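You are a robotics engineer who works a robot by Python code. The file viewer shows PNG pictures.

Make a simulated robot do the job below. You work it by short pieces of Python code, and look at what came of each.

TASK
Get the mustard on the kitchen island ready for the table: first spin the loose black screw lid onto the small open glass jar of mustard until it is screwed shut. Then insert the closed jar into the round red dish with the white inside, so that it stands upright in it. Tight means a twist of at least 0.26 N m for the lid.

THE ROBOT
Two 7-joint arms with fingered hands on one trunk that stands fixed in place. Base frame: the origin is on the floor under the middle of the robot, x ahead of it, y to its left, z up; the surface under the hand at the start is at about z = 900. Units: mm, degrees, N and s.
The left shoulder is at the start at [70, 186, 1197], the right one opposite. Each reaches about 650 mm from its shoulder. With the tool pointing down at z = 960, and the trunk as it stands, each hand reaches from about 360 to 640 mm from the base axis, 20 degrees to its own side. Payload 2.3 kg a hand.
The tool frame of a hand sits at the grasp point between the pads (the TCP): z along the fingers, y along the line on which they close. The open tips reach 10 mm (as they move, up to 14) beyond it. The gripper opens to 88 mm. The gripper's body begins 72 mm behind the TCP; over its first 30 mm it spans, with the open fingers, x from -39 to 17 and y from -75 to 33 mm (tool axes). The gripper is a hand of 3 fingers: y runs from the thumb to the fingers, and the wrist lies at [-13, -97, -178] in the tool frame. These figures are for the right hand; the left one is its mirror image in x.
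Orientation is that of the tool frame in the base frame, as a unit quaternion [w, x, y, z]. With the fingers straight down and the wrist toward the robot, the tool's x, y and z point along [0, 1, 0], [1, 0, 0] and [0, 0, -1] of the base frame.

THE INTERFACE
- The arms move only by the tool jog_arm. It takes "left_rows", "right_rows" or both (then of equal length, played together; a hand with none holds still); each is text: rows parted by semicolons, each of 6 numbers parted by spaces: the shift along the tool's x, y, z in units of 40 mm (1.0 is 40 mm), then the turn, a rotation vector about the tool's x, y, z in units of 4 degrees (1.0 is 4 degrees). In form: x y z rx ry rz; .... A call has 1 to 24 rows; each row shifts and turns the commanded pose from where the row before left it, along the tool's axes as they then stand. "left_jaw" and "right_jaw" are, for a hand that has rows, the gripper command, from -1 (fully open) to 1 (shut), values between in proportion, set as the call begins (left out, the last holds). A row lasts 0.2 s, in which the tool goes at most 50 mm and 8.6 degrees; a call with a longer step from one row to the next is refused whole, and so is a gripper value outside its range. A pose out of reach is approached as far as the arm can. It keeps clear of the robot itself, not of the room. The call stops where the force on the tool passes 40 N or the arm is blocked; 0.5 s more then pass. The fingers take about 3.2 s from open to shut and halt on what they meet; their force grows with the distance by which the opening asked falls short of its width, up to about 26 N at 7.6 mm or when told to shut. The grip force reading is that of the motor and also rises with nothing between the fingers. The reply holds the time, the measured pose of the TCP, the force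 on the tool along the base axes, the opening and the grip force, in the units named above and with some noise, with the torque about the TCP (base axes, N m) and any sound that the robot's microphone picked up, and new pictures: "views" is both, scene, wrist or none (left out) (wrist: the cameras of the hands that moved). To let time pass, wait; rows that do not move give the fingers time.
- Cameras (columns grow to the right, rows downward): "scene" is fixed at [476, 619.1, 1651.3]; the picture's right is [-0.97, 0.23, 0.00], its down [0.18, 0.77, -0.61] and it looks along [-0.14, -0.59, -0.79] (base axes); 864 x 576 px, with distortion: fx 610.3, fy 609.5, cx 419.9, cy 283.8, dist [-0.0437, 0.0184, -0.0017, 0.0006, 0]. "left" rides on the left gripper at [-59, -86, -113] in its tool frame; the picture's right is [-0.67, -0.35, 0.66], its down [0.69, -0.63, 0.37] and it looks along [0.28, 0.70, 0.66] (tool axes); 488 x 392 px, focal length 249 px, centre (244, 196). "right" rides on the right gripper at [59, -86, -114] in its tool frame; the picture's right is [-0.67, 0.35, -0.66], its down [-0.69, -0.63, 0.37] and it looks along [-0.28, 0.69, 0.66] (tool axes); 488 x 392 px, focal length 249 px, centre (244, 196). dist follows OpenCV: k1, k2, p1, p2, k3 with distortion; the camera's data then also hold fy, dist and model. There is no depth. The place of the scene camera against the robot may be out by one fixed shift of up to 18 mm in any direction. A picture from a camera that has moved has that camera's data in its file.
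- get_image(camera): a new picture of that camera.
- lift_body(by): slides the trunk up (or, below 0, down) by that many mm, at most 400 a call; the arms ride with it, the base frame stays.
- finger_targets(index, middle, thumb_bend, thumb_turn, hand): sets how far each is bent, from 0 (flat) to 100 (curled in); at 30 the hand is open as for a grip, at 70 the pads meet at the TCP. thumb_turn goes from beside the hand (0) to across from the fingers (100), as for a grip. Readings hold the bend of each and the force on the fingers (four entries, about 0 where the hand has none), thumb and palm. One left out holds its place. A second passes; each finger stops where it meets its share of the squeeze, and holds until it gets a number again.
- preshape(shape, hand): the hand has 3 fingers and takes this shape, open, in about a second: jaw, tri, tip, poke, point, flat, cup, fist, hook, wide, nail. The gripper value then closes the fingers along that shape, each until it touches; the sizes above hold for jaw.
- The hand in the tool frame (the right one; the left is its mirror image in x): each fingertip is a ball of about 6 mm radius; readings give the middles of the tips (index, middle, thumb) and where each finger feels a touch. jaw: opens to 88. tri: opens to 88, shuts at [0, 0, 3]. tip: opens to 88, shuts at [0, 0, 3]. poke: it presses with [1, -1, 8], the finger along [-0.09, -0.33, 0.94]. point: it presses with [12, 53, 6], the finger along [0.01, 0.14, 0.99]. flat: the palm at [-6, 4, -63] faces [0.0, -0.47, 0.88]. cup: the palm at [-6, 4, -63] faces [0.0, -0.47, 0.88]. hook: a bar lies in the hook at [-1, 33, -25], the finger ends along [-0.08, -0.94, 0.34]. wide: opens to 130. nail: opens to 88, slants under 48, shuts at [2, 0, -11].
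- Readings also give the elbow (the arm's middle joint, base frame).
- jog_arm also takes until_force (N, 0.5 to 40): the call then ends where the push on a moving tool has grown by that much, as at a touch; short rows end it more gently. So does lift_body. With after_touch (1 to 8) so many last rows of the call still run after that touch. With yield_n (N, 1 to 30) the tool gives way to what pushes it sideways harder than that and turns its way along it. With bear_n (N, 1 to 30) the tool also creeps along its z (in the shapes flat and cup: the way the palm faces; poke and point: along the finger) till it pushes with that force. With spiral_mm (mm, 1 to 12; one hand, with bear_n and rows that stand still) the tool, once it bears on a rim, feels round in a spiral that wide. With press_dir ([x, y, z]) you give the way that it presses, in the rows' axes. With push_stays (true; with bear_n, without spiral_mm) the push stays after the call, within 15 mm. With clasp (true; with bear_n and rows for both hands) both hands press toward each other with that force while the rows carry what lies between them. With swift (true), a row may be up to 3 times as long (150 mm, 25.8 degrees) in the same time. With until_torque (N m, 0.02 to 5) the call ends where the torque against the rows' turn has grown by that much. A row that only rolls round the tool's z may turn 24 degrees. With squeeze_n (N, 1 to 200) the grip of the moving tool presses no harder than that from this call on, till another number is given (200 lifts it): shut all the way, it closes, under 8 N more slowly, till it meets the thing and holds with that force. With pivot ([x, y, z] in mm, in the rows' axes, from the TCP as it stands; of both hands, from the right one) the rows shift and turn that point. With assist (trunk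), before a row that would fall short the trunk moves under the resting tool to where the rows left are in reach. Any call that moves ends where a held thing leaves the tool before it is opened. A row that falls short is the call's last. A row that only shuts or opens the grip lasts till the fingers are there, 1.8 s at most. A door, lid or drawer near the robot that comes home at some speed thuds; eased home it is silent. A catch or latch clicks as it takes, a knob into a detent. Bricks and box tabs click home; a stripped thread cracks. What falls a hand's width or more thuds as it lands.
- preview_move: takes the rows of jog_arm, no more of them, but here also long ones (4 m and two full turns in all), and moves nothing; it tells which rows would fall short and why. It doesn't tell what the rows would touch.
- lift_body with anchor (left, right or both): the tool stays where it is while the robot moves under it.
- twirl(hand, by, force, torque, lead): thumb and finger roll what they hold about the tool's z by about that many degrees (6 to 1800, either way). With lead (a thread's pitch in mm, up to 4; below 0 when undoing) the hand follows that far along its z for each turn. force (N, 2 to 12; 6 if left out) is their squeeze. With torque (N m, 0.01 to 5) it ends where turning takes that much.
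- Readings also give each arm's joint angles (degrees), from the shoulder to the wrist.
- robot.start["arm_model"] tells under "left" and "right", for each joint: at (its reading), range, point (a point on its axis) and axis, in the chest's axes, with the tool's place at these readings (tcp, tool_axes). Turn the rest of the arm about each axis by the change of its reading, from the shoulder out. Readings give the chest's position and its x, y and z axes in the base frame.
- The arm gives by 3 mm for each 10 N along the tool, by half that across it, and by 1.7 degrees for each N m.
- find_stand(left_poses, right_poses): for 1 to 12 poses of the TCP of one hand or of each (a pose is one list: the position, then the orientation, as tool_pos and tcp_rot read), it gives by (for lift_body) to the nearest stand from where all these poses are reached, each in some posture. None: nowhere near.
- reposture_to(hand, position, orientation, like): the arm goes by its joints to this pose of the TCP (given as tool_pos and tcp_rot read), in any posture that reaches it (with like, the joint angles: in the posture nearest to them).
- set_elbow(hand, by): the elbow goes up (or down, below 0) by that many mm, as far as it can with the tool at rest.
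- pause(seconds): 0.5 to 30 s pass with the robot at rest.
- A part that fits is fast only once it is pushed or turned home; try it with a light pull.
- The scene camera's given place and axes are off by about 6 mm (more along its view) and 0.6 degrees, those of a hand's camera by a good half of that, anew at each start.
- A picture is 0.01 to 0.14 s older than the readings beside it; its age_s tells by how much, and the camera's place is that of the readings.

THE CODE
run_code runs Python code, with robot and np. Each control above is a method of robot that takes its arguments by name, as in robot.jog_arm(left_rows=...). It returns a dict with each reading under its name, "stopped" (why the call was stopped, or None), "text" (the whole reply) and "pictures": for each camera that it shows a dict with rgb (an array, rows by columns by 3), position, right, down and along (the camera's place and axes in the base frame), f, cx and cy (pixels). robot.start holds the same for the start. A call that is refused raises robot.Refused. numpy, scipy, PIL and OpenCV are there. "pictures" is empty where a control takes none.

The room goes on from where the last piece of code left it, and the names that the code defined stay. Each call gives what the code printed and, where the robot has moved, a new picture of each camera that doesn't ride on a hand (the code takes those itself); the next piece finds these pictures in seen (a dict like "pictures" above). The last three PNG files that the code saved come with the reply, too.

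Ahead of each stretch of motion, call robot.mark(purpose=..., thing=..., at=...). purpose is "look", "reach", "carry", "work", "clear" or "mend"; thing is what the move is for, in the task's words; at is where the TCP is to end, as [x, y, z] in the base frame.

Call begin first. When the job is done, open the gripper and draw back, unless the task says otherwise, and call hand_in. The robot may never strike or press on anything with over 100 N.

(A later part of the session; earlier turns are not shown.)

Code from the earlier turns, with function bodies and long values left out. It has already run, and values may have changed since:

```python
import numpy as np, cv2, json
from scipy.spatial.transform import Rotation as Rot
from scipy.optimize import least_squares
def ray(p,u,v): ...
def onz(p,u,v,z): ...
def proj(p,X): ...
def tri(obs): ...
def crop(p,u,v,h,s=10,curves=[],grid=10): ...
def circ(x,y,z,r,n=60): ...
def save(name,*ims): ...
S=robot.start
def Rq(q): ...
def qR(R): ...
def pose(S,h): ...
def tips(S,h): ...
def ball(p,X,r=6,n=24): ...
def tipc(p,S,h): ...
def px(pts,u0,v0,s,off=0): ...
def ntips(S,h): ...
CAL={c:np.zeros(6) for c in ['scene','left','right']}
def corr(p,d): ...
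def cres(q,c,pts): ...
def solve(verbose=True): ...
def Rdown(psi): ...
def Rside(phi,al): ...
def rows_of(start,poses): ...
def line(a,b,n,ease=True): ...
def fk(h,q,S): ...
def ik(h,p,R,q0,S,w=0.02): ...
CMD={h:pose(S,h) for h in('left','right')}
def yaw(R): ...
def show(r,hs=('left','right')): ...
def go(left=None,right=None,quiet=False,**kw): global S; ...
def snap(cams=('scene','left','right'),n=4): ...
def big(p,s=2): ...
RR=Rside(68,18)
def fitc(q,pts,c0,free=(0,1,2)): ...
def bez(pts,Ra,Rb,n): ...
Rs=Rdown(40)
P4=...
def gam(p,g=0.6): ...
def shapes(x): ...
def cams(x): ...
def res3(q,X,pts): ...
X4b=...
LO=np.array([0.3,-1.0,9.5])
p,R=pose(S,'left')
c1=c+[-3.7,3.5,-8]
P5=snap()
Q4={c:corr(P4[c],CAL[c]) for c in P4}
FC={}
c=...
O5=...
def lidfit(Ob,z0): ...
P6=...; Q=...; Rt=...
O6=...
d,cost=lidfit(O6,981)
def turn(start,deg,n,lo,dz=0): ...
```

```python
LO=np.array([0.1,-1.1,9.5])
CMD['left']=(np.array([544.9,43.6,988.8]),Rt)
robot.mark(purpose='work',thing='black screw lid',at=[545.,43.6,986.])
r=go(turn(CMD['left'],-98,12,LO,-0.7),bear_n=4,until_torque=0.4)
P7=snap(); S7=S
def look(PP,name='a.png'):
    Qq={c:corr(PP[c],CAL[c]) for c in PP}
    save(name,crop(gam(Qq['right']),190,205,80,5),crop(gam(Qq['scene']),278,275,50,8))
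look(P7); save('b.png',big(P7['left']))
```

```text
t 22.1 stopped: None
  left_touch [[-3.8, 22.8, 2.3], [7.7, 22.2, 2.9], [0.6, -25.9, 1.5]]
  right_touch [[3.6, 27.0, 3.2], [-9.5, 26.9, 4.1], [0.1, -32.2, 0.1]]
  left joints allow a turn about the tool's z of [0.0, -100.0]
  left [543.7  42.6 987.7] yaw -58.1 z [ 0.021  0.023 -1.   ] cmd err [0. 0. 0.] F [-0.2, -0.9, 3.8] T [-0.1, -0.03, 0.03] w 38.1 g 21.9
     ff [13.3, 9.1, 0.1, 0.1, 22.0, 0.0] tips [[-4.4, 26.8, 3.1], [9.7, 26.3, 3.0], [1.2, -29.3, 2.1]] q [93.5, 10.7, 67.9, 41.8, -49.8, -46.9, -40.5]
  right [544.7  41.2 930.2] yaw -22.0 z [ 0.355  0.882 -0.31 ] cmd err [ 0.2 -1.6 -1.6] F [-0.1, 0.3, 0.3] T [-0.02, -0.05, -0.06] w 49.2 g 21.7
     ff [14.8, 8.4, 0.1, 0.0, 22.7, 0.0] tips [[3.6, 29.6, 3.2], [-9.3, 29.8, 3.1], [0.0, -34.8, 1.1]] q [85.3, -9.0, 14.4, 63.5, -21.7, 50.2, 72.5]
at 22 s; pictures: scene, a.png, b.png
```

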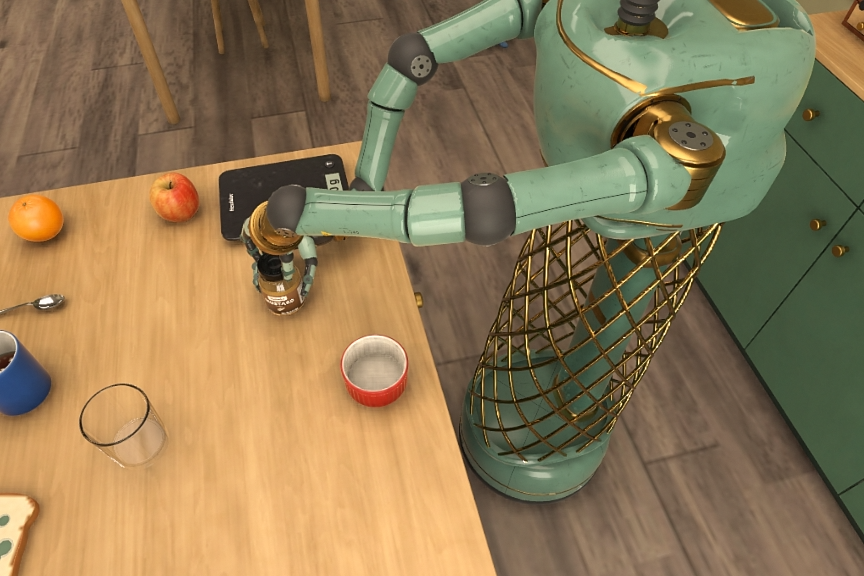

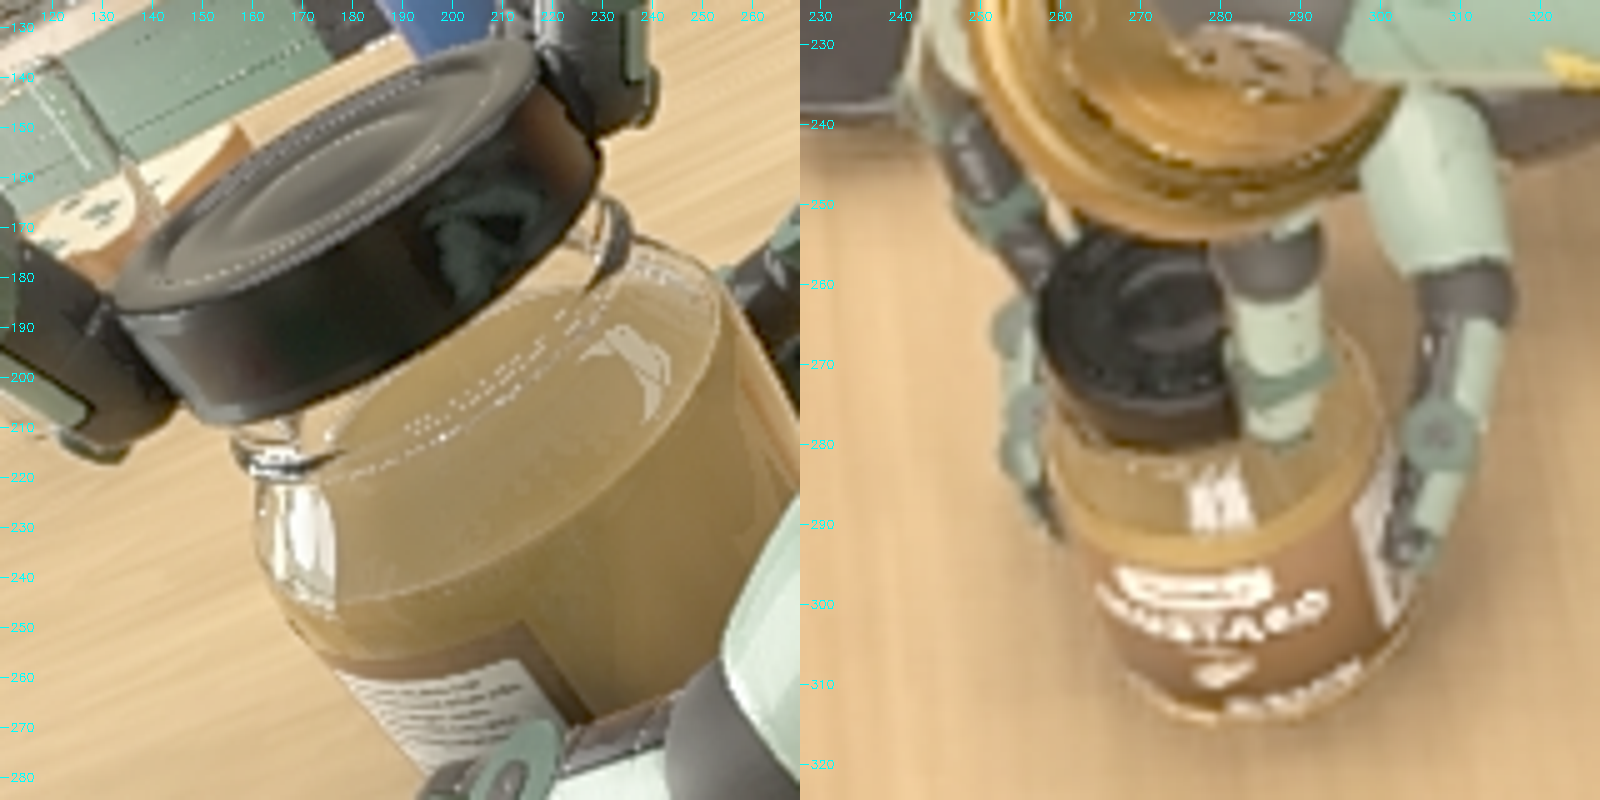

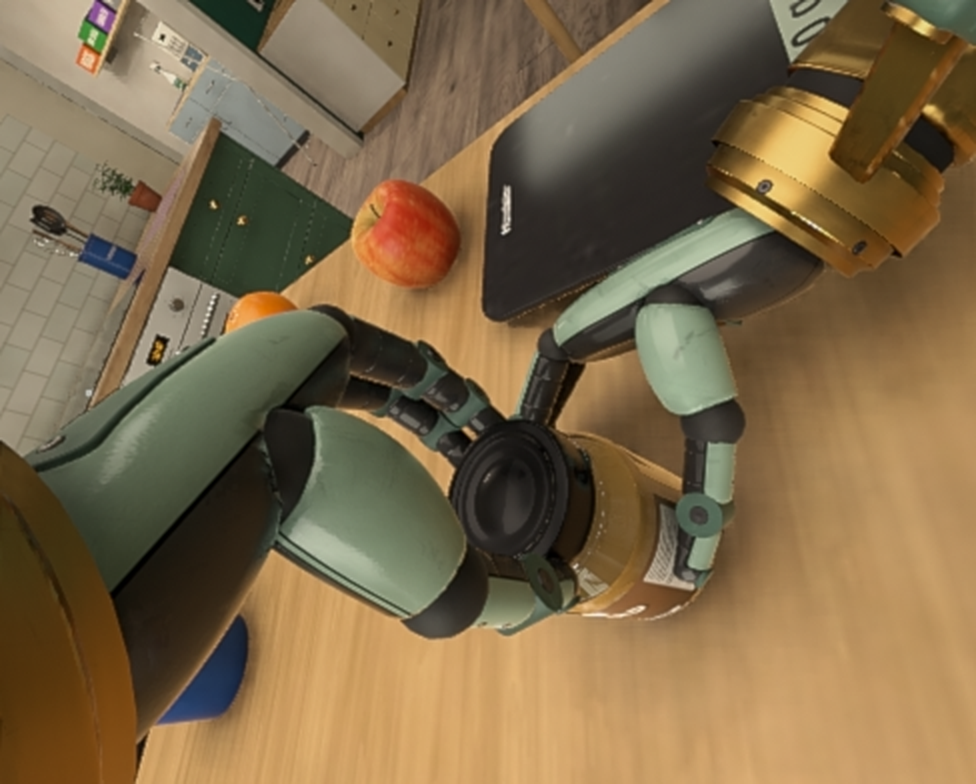

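```python
AX=np.array([543.8,43.2])
def brief(r):
    p,R=pose(r,'left'); print('t',r['time_s'],r['stopped'],p,round(yaw(R),1),'F',r['left_contact_force'],'T',r['left_wrist_torque'],'w',r['left_grip_width'],r['left_finger forces'],'| R F',r['right_contact_force'],'T',r['right_wrist_torque'],r['right_grip_width'],{k:v for k,v in r.items() if 'sound' in k or 'hear' in k or k=='left_touch'})
def regrip(psi,z):
    r=go([CMD['left']],left_jaw=-0.36,quiet=True); brief(r)
    assert r['left_grip_width']>55 and not r['stopped']
    R=Rdown(psi); t=np.r_[AX,z]-R@[0.6,-0.8,0]
    n=int(np.ceil(abs(psi-yaw(CMD['left'][1]))/8.3))
    r=go(line(CMD['left'],(t,R),n,False),quiet=True); brief(r)
    assert not r['stopped']
    r=go([CMD['left']],left_jaw=1,quiet=True); brief(r)
    return r
robot.mark(purpose='work',thing='black screw lid',at=[544.,43.,986.])
r=regrip(40,987.0)
if r['left_grip_force']>15 and np.linalg.norm(r['left_contact_force'])<6:
    r=go(turn(CMD['left'],-98,12,LO,-0.7),bear_n=3,until_torque=0.4)
P8=snap(); look(P8)
```

```text
t 24.4 None [542.4  42.9 988.3] -58.0 F [-0.2, -0.8, 0.6] T [-0.01, 0.0, 0.01] w 60.7 [0.0, 0.0, 0.0, 0.0, 0.0, 0.0] | R F [0.4, 0.3, 1.2] T [0.02, 0.0, 0.0] 48.9 {}
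t 27.8 None [540.8  46.7 983.4] 40.1 F [-0.6, -0.1, -0.7] T [-0.02, 0.0, -0.03] w 60.7 [0.1, 0.0, 0.1, 0.1, 0.0, 0.0] | R F [0.5, 0.5, 0.2] T [-0.02, -0.03, 0.01] 48.8 {}
t 29.5 None [540.7  46.7 983.1] 40.1 F [0.4, 1.0, -0.4] T [-0.03, 0.02, 0.03] w 38.6 [14.4, 7.2, 0.0, 0.0, 21.7, 0.0] | R F [0.3, -0.2, 1.2] T [-0.04, -0.04, -0.03] 48.8 {'left_touch': [[-6.1, 24.4, 3.0], [7.6, 21.2, 3.6], [0.1, -24.7, 3.3]]}
t 32.5 stopped: None
  left_touch [[-6.1, 25.0, 3.4], [8.0, 22.8, 2.5], [0.3, -24.5, 3.0]]
  right_touch [[5.0, 26.0, 2.1], [-8.0, 26.6, 4.1], [-1.1, -32.8, -0.8]]
  left joints allow a turn about the tool's z of [0.0, -100.0]
  left [543.4  44.8 983.7] yaw -58.1 z [-0.001  0.004 -1.   ] cmd err [0. 0. 0.] F [3.6, -1.0, 4.8] T [-0.03, -0.06, 0.03] w 37.8 g 22.3
     ff [15.6, 8.5, 0.0, 0.1, 21.2, 0.1] tips [[-5.7, 27.5, 3.0], [9.1, 24.7, 2.9], [0.0, -28.7, 2.8]] q [91.4, 10.2, 70.5, 38.3, -49.5, -49.2, -42.9]
  right [544.   41.2 930.9] yaw -21.9 z [ 0.353  0.882 -0.313] cmd err [-0.5 -1.6 -0.9] F [-3.1, 0.4, 0.9] T [0.0, -0.04, -0.03] w 48.7 g 22.2
     ff [12.4, 8.7, 0.0, 0.1, 23.6, 0.0] tips [[4.8, 29.2, 2.9], [-9.7, 29.3, 3.0], [-2.0, -34.8, 1.6]] q [85.7, -8.9, 14.4, 64.2, -21.7, 50.4, 72.4]
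at 33 s; pictures: scene, a.png
```

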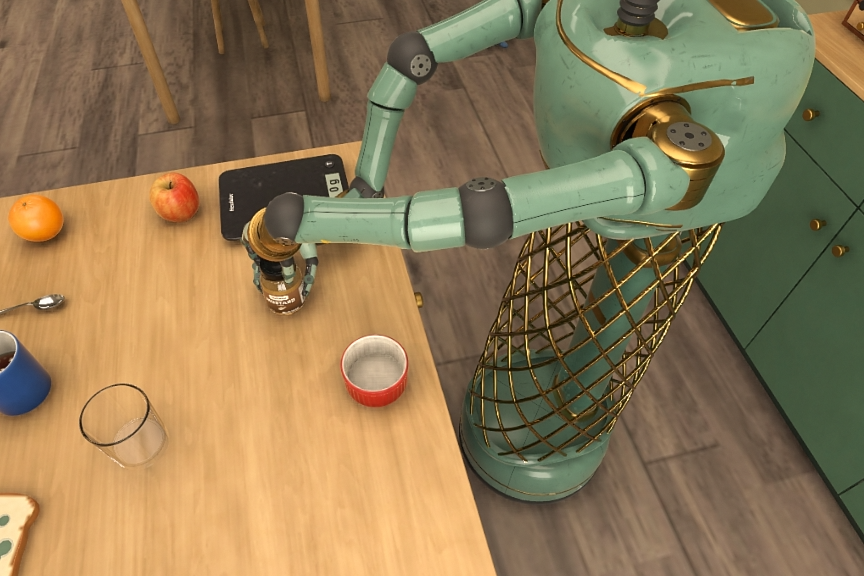

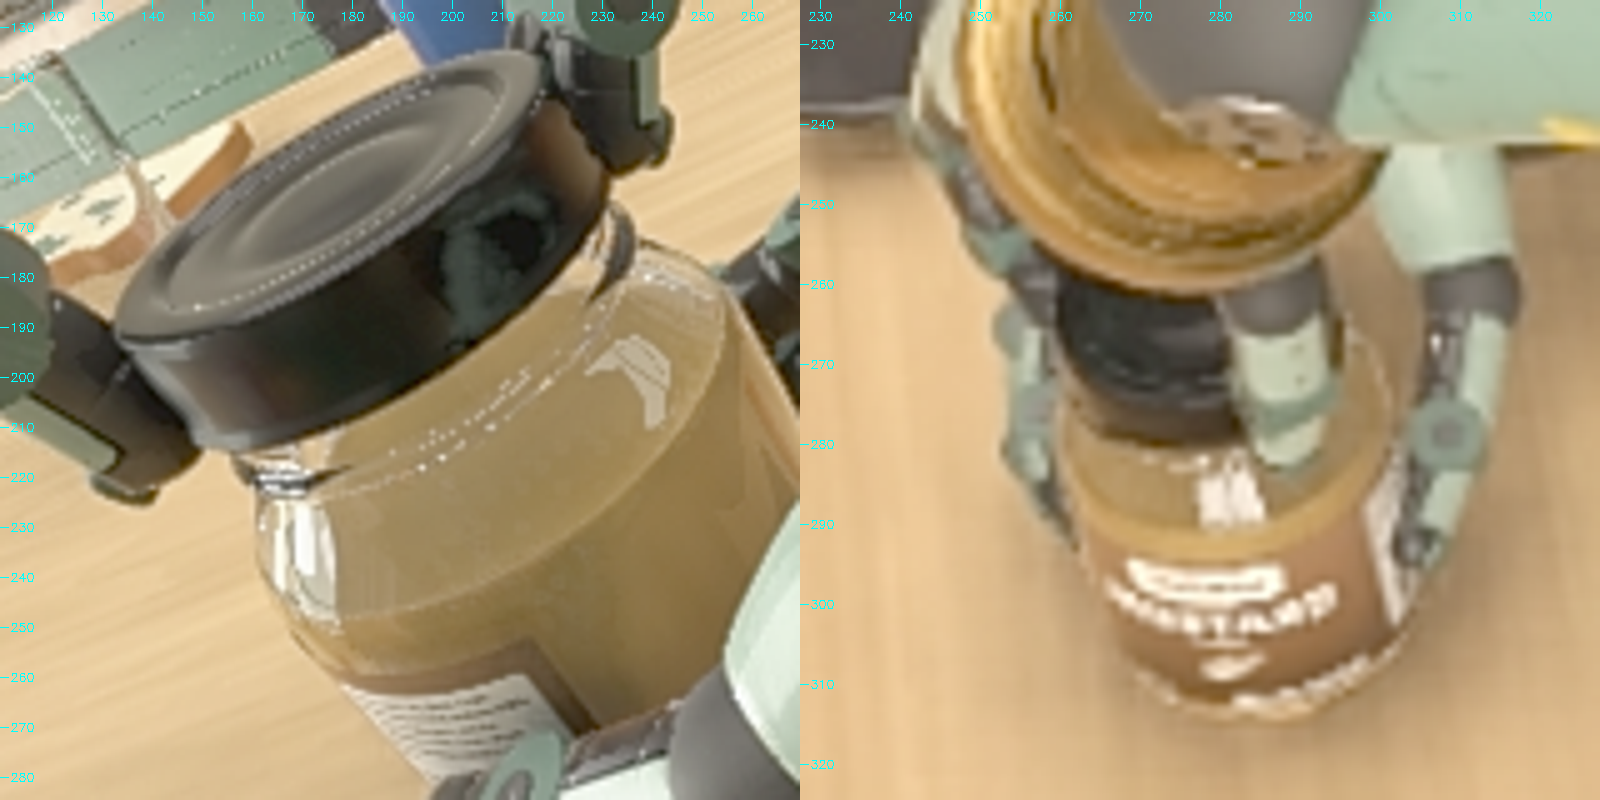

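```python
r=go([CMD['left']],left_jaw=-0.36,quiet=True); brief(r)
CMD['left']=(pose(S,'left')[0],Rdown(-58))
AX=np.array([543.5,43.0])
R=Rdown(34); t=np.r_[AX,985.0]-R@[0.4,-0.9,0]
lp=line(CMD['left'],(t,R),11,False)
pv=robot.preview_move(left_rows=rows_of(CMD['left'],lp))['text']; print(pv)
r=go(lp)
P9=snap(); look(P9)
Q={c:corr(P9[c],CAL[c]) for c in P9}
save('b.png',crop(gam(Q['left']),268,256,64,7),crop(gam(P6['left']),268,256,64,7))
```

```text
t 35.5 None [544.2  42.2 982.3] -58.1 F [0.6, -0.5, -0.3] T [0.01, 0.01, 0.0] w 61.5 [0.0, 0.0, 0.0, 0.0, 0.0, 0.1] | R F [-1.5, -0.5, 0.6] T [-0.03, 0.02, 0.01] 48.9 {}
every row is in reach
left fingertips at the last pose, as now bent (base frame): [[574.0, 61.0, 978.0], [565.0, 73.0, 978.0], [511.0, 24.0, 979.0]]
t 38.8 stopped: None
  right_touch [[4.4, 26.7, 2.7], [-8.4, 26.4, 3.1], [0.3, -32.0, 0.4]]
  left joints allow a turn about the tool's z of [90.0, -10.0]
  left [541.1  44.9 981.5] yaw 34.1 z [-0.009  0.009 -1.   ] cmd err [-3.4  1.7 -3.5] F [-0.9, -0.3, 0.1] T [-0.01, 0.01, 0.01] w 61.5 g 0.0
     ff [0.1, 0.0, 0.0, 0.0, 0.0, 0.0] tips [[-5.0, 36.5, 4.0], [10.2, 35.1, 3.7], [-0.2, -36.4, 2.4]] q [107.1, -18.8, 23.4, 45.6, -62.1, -55.8, 90.4]
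  right [543.7  40.9 932. ] yaw -21.9 z [ 0.354  0.882 -0.312] cmd err [-0.8 -1.9  0.2] F [0.1, 0.5, -0.5] T [-0.02, -0.01, 0.0] w 49.1 g 22.2
     ff [13.7, 8.9, 0.1, 0.0, 22.8, 0.1] tips [[4.9, 30.9, 4.0], [-9.5, 30.1, 2.5], [-0.8, -35.3, 2.2]] q [85.7, -8.8, 14.4, 64.2, -21.8, 50.4, 72.5]
at 39 s; pictures: scene, a.png, b.png
```

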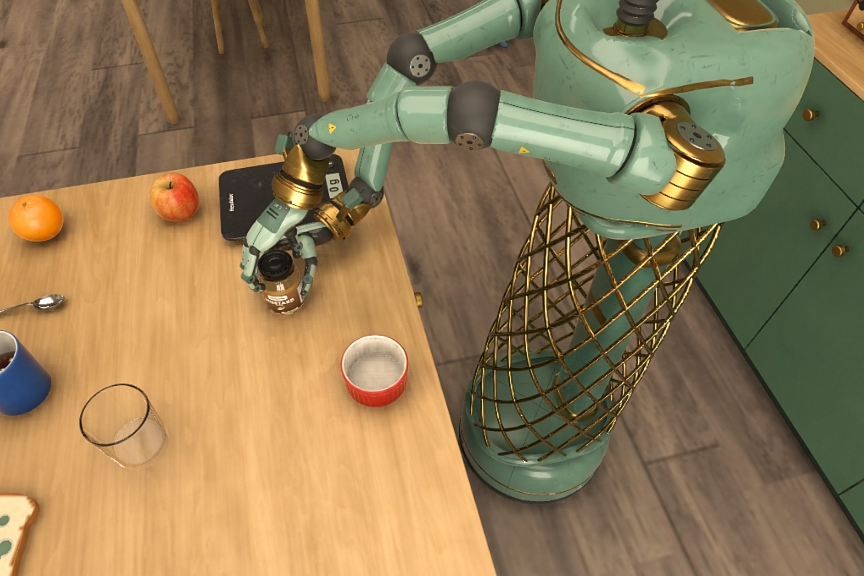

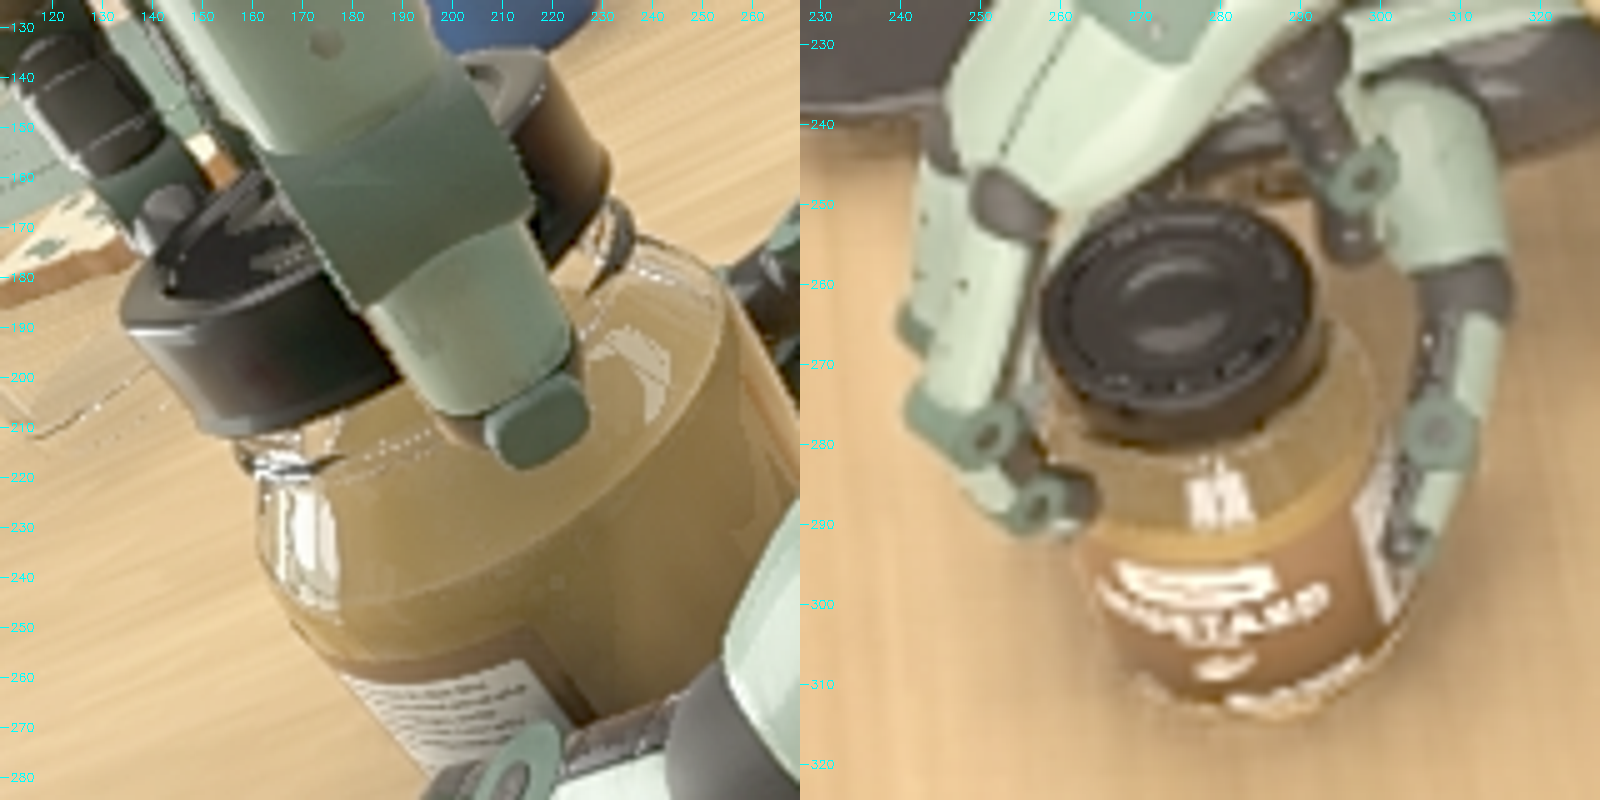

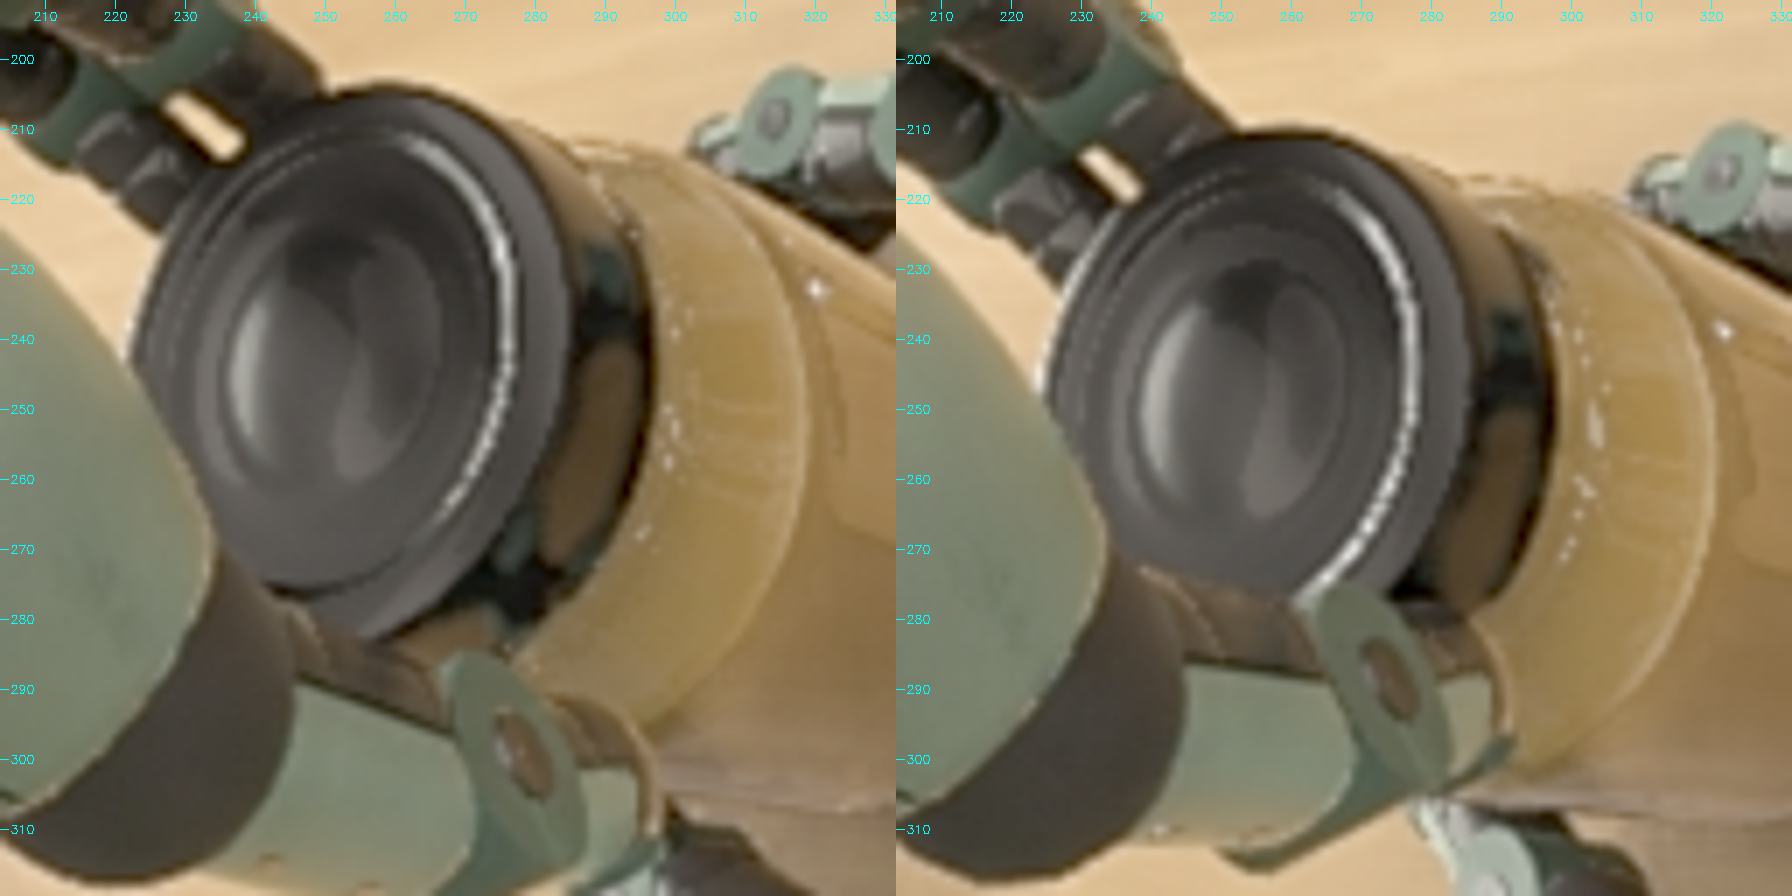

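```python
p,_=pose(S,'left'); R=Rdown(34); CMD['left']=(p,R)
t=p+[2.7,-1.9,2.5]
r=go([(t,R),(t,R)],left_jaw=1,quiet=True); brief(r)
if r['left_grip_force']>15 and np.linalg.norm(r['left_contact_force'])<6:
    r=go(turn(CMD['left'],-93,16,LO,-0.7),bear_n=3,until_torque=0.25)
P10=snap(); look(P10)
```

```text
t 39.7 None [544.6  42.8 985. ] 34.1 F [0.8, 0.7, 0.7] T [-0.01, 0.0, -0.01] w 48.5 [0.1, 1.0, 0.0, 0.0, 0.5, 0.1] | R F [-1.1, 0.0, 0.2] T [0.0, -0.04, 0.02] 49.1 {'left_touch': [None, [9.3, 21.0, 4.2], [1.5, -28.1, 3.0]]}
at 40 s; pictures: scene, a.png
```

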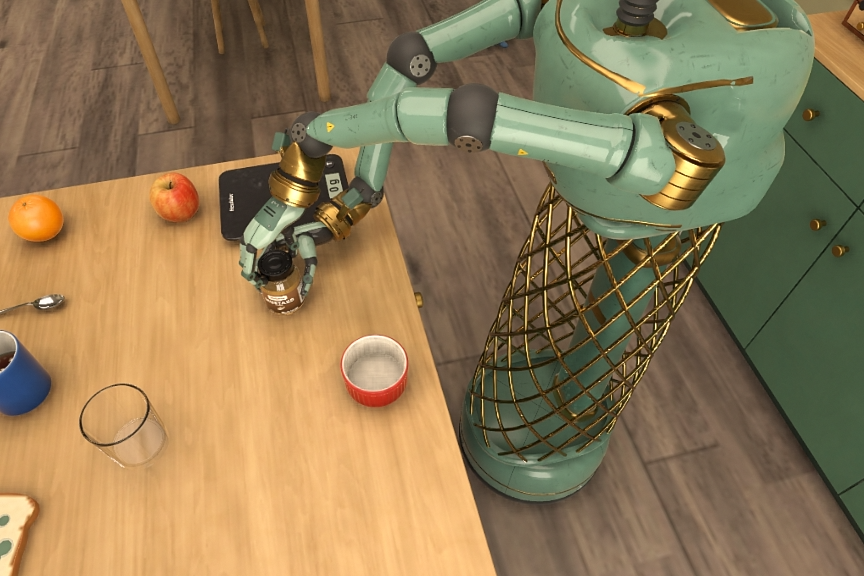

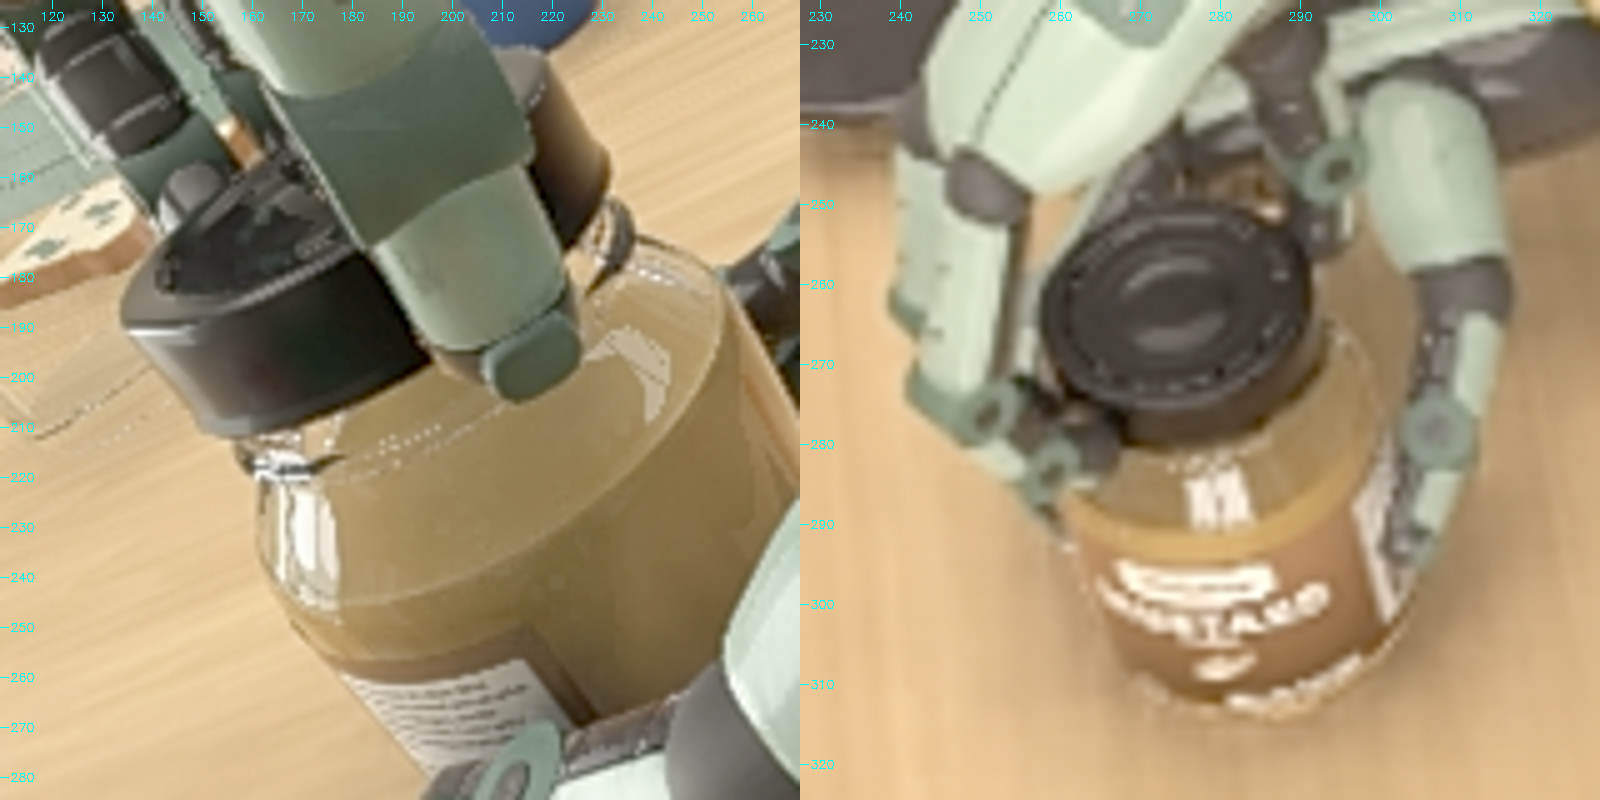

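```python
r=go([CMD['left']],left_jaw=1,quiet=True); brief(r)
if r['left_grip_force']>15 and np.linalg.norm(r['left_contact_force'])<6:
    r=go(turn(CMD['left'],-93,16,LO,-0.7),bear_n=3,until_torque=0.25)
P10=snap(); look(P10)
```

```text
t 40.5 None [545.  43. 985.] 34.1 F [1.2, 0.4, 0.3] T [0.06, 0.0, 0.05] w 40.6 [12.8, 8.9, 0.0, 0.0, 19.7, 0.0] | R F [-2.1, -0.3, -0.8] T [-0.06, -0.02, 0.0] 49.1 {'left_touch': [[-3.5, 20.7, 2.5], [9.4, 19.7, 2.7], [-0.6, -28.7, 3.2]]}
t 43.6 stopped: stopped in row 12 (left hand): the torque grew by the amount asked; the commanded pose is now the measured one
  left_touch [[-4.0, 21.2, 2.6], [8.7, 19.6, 2.8], [-1.0, -28.7, 1.7]]
  right_touch [[3.9, 26.9, 2.0], [-8.5, 25.8, 3.1], [-0.1, -33.1, -0.9]]
  left joints allow a turn about the tool's z of [30.0, -70.0]
  stopped in row 12 (left hand) the torque grew by the amount asked; the commanded pose is now the measured one
  left [544.1  41.5 984.4] yaw -30.4 z [ 0.005 -0.004 -1.   ] cmd err [0. 0. 0.] F [1.0, -2.3, 0.6] T [0.05, 0.02, 0.19] w 37.7 g 21.7
     ff [13.0, 10.4, 0.0, 0.0, 22.3, 0.1] tips [[-5.4, 24.0, 2.8], [9.8, 23.6, 3.0], [-1.5, -32.3, 2.1]] q [105.4, 9.5, 46.4, 62.0, -64.3, -27.2, 15.0]
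  right [543.9  41.6 931.8] yaw -22.7 z [ 0.367  0.876 -0.313] cmd err [-0.6 -1.2  0. ] F [-2.4, 1.6, 0.8] T [-0.08, -0.05, -0.2] w 48.7 g 21.6
     ff [12.9, 8.9, 0.0, 0.0, 24.1, 0.1] tips [[5.0, 29.1, 4.2], [-10.8, 28.7, 2.6], [-0.8, -35.3, 2.2]] q [85.7, -9.3, 14.5, 64.1, -20.2, 50.5, 71.3]
at 44 s; pictures: scene, a.png
```

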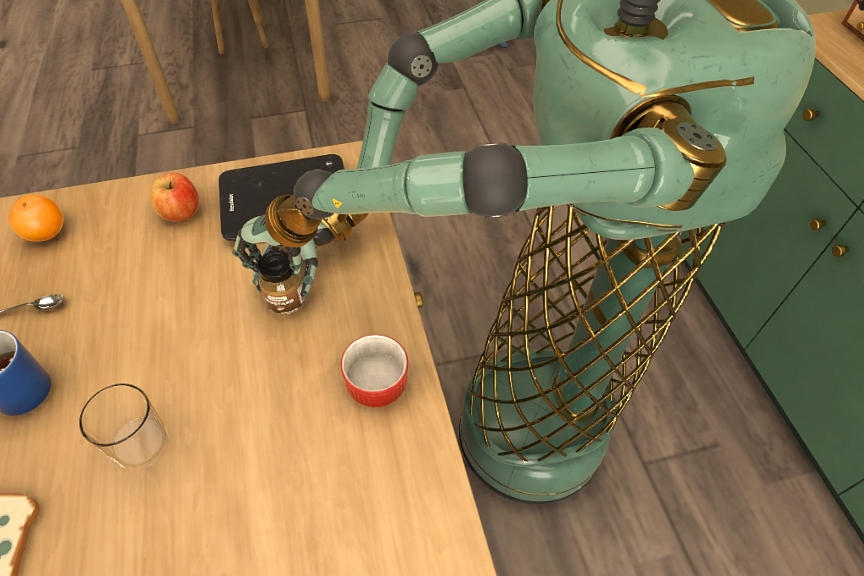

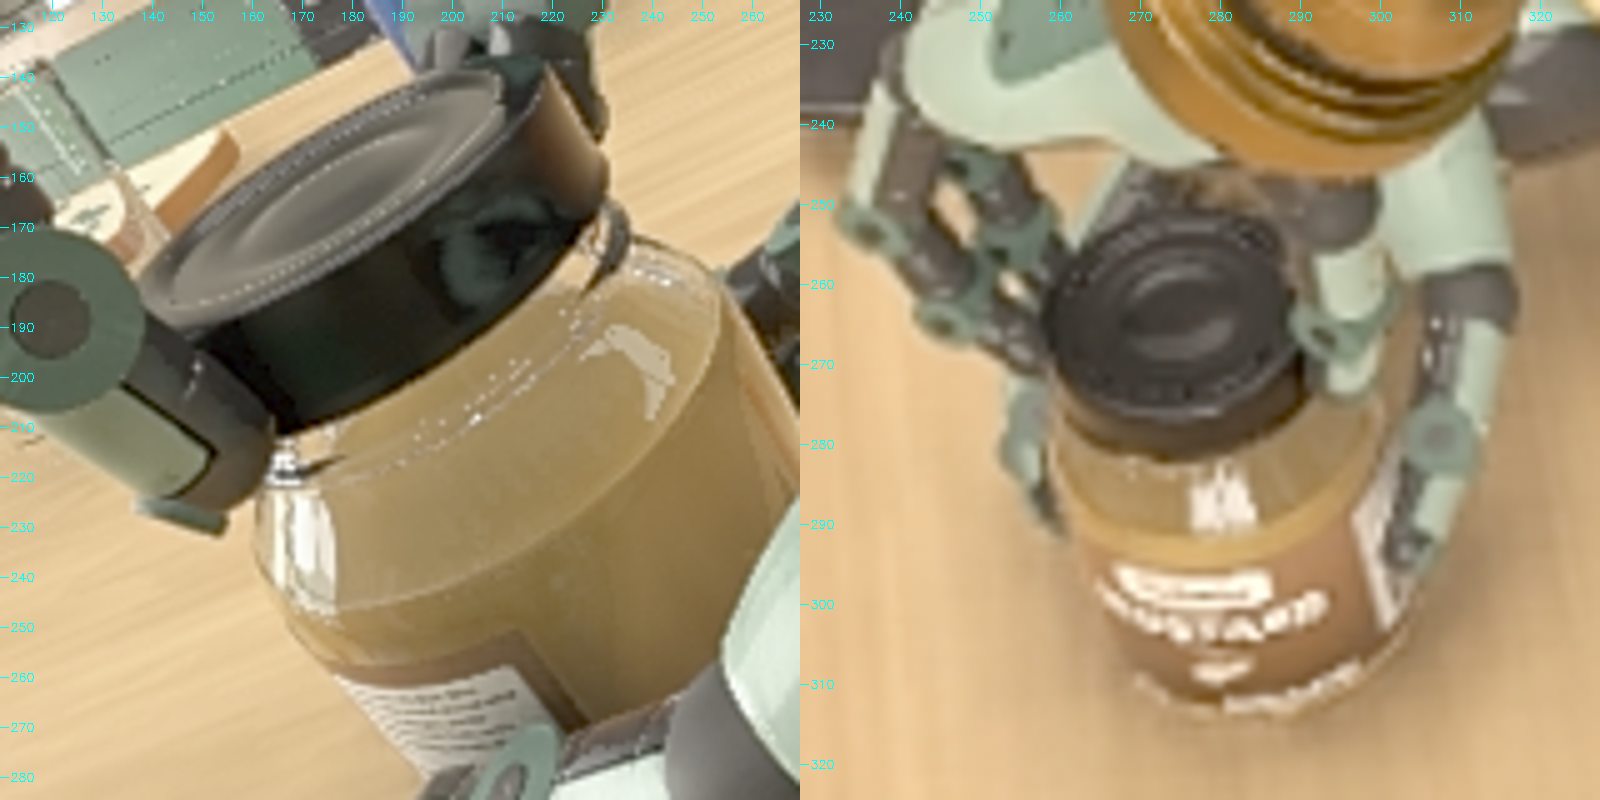

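```python
LO=np.array([0.8,-3.5,7])
r=go(turn(CMD['left'],-24,16,LO,-0.15),until_torque=0.22)
P11=snap(); look(P11)
```

```text
t 47.0 stopped: stopped in row 8 (left hand): the torque grew by the amount asked; the commanded pose is now the measured one
  left_touch [[-4.1, 21.3, 3.7], [8.7, 20.1, 3.2], [1.5, -29.0, 2.2]]
  right_touch [[3.0, 27.0, 1.8], [-9.0, 25.3, 3.1], [0.1, -32.1, -1.0]]
  left joints allow a turn about the tool's z of [20.0, -80.0]
  stopped in row 8 (left hand) the torque grew by the amount asked; the commanded pose is now the measured one
  left [544.6  41.7 984.4] yaw -39.8 z [-0.004 -0.002 -1.   ] cmd err [0. 0. 0.] F [-0.7, -1.9, 1.7] T [-0.01, -0.03, 0.43] w 38.4 g 21.9
     ff [12.4, 10.4, 0.0, 0.0, 23.7, 0.1] tips [[-5.2, 22.9, 3.0], [9.8, 23.6, 3.0], [-0.3, -31.9, 2.5]] q [99.7, 12.2, 56.5, 55.7, -58.9, -33.5, -6.5]
  right [544.1  42.  930.7] yaw -23.7 z [ 0.379  0.869 -0.318] cmd err [-0.4 -0.8 -1.1] F [-0.3, 1.8, 0.8] T [-0.04, 0.02, -0.4] w 48.8 g 23.0
     ff [12.9, 9.6, 0.0, 0.0, 24.0, 0.0] tips [[5.0, 29.1, 4.2], [-9.0, 29.9, 2.8], [-0.8, -35.3, 2.2]] q [85.8, -9.7, 14.8, 64.6, -18.1, 50.6, 70.0]
at 47 s; pictures: scene, a.png
```

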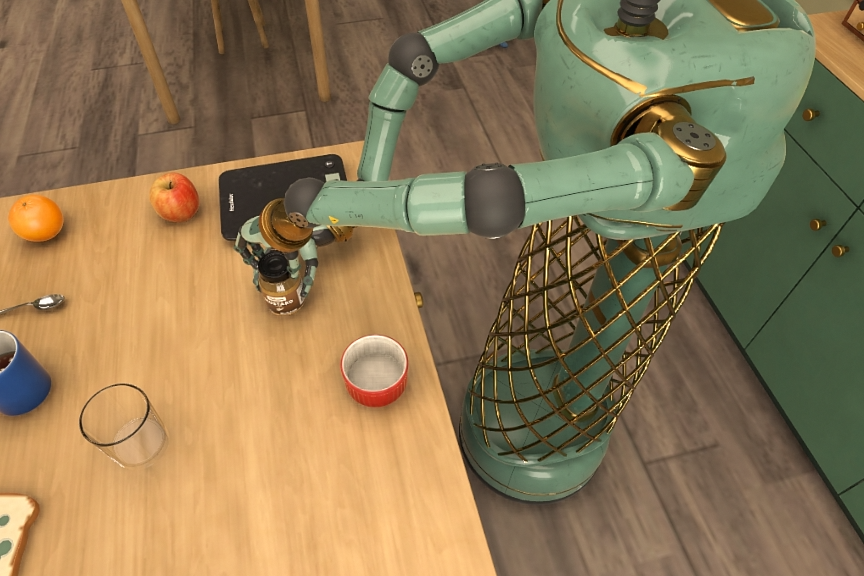

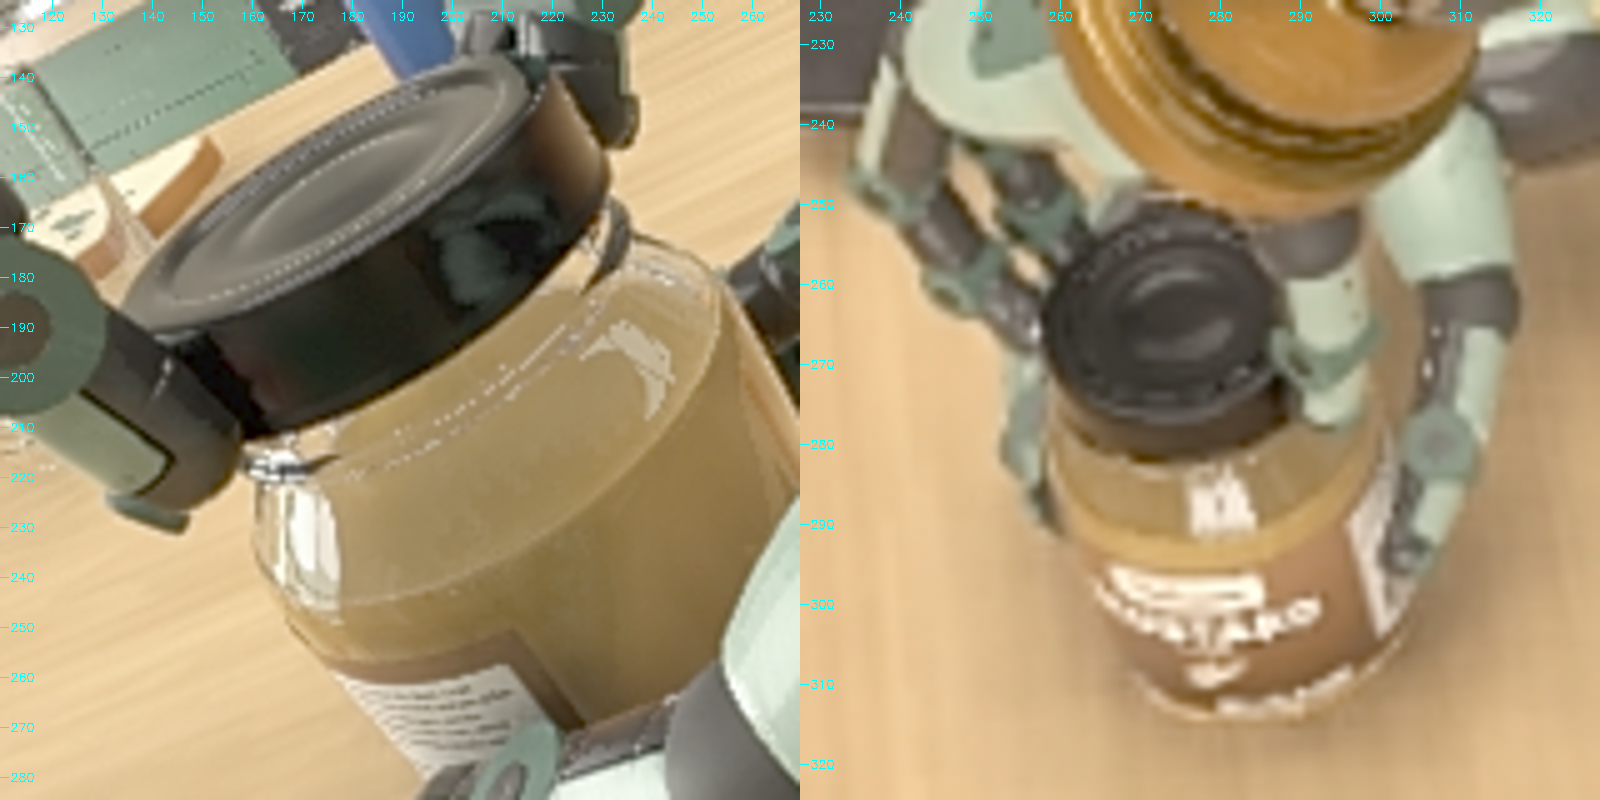

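```python
q=corr(P11['right'],CAL['right'])
top=px([(150,262),(220,195),(320,125),(420,72),(500,53),(543,68),(520,120),(450,185),(360,250),(260,305),(180,332)],110,125,5)
bot=px([(250,440),(320,420),(400,375),(480,315),(560,245),(605,190),(610,165)],110,125,5)
def mk(d):
    x=X4b.copy(); x[[6,7,8,12,13]]=d; return x
s=least_squares(lambda d:np.r_[res3(q,shapes(mk(d))['top'],top),res3(q,shapes(mk(d))['bot'],bot)],[0,0,976,0,0],jac='3-point'); print('lid dx dy z tilt',s.x.round(1),s.cost)
if np.hypot(*s.x[3:])<3:
    CMD['right']=(np.array([544.1,41.8,931.2]),RR)
    p0=CMD['right'][0]; end=p0-95*RR[:,2]+[0,0,25]
    rp=bez([p0,p0-60*RR[:,2],end],RR,RR,7)
    print(robot.preview_move(right_rows=rows_of(CMD['right'],rp))['text'])
    robot.mark(purpose='clear',thing='jar of mustard',at=[float(v) for v in end])
    r=go(right=[CMD['right']],right_jaw=-1,quiet=True); brief(r)
    assert r['right_grip_width']>72
    r=go(right=rp)
    P12=snap(); save('a.png',big(P12['left']),big(P12['right']))
```

```text
lid dx dy z tilt [-1.400e+00 -5.000e-01  9.768e+02 -1.400e+00  1.000e-01] 4.197732348529629
every row is in reach
right fingertips at the last pose, as now bent (base frame): [[539.0, -47.0, 989.0], [538.0, -52.0, 976.0], [479.0, -25.0, 985.0]]
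t 48.9 None [544.1  41.5 983.1] -40.6 F [-0.5, 0.3, 1.1] T [0.02, 0.01, 0.04] w 39.7 [8.7, 7.0, 0.1, 0.1, 16.2, 0.1] | R F [1.0, -0.8, 0.3] T [-0.01, -0.01, -0.02] 84.7 {'left_touch': [[-3.4, 18.6, 3.0], [9.1, 18.8, 2.7], [2.3, -29.7, 2.3]]}
t 51.6 stopped: None
  left_touch [[-4.6, 19.1, 3.1], [9.0, 18.9, 2.4], [1.3, -29.7, 2.2]]
  right joints allow a turn about the tool's z of [130.0, -80.0]
  left [543.9  41.3 983.3] yaw -40.6 z [-0.003 -0.003 -1.   ] cmd err [-0.7 -0.4 -1.1] F [-0.8, -0.2, 0.3] T [-0.02, 0.01, 0.01] w 40.0 g 16.8
     ff [11.3, 8.2, 0.0, 0.0, 19.9, 0.0] tips [[-5.2, 21.6, 3.0], [10.0, 22.1, 1.9], [-0.1, -32.6, 3.8]] q [99.6, 12.5, 57.0, 55.8, -58.7, -33.8, -7.7]
  right [509.9 -40.8 984.8] yaw -23.0 z [ 0.37   0.874 -0.316] cmd err [-0.4  1.2 -0.8] F [-0.7, 0.4, -0.6] T [-0.02, -0.02, -0.01] w 84.7 g 0.1
     ff [0.0, 0.1, 0.0, 0.0, 0.0, 0.0] tips [[5.3, 48.4, 1.5], [-8.6, 49.8, 3.3], [0.3, -50.7, 0.9]] q [104.8, 4.6, 10.2, 97.8, -28.8, 63.9, 72.3]
at 52 s; pictures: scene, a.png
```

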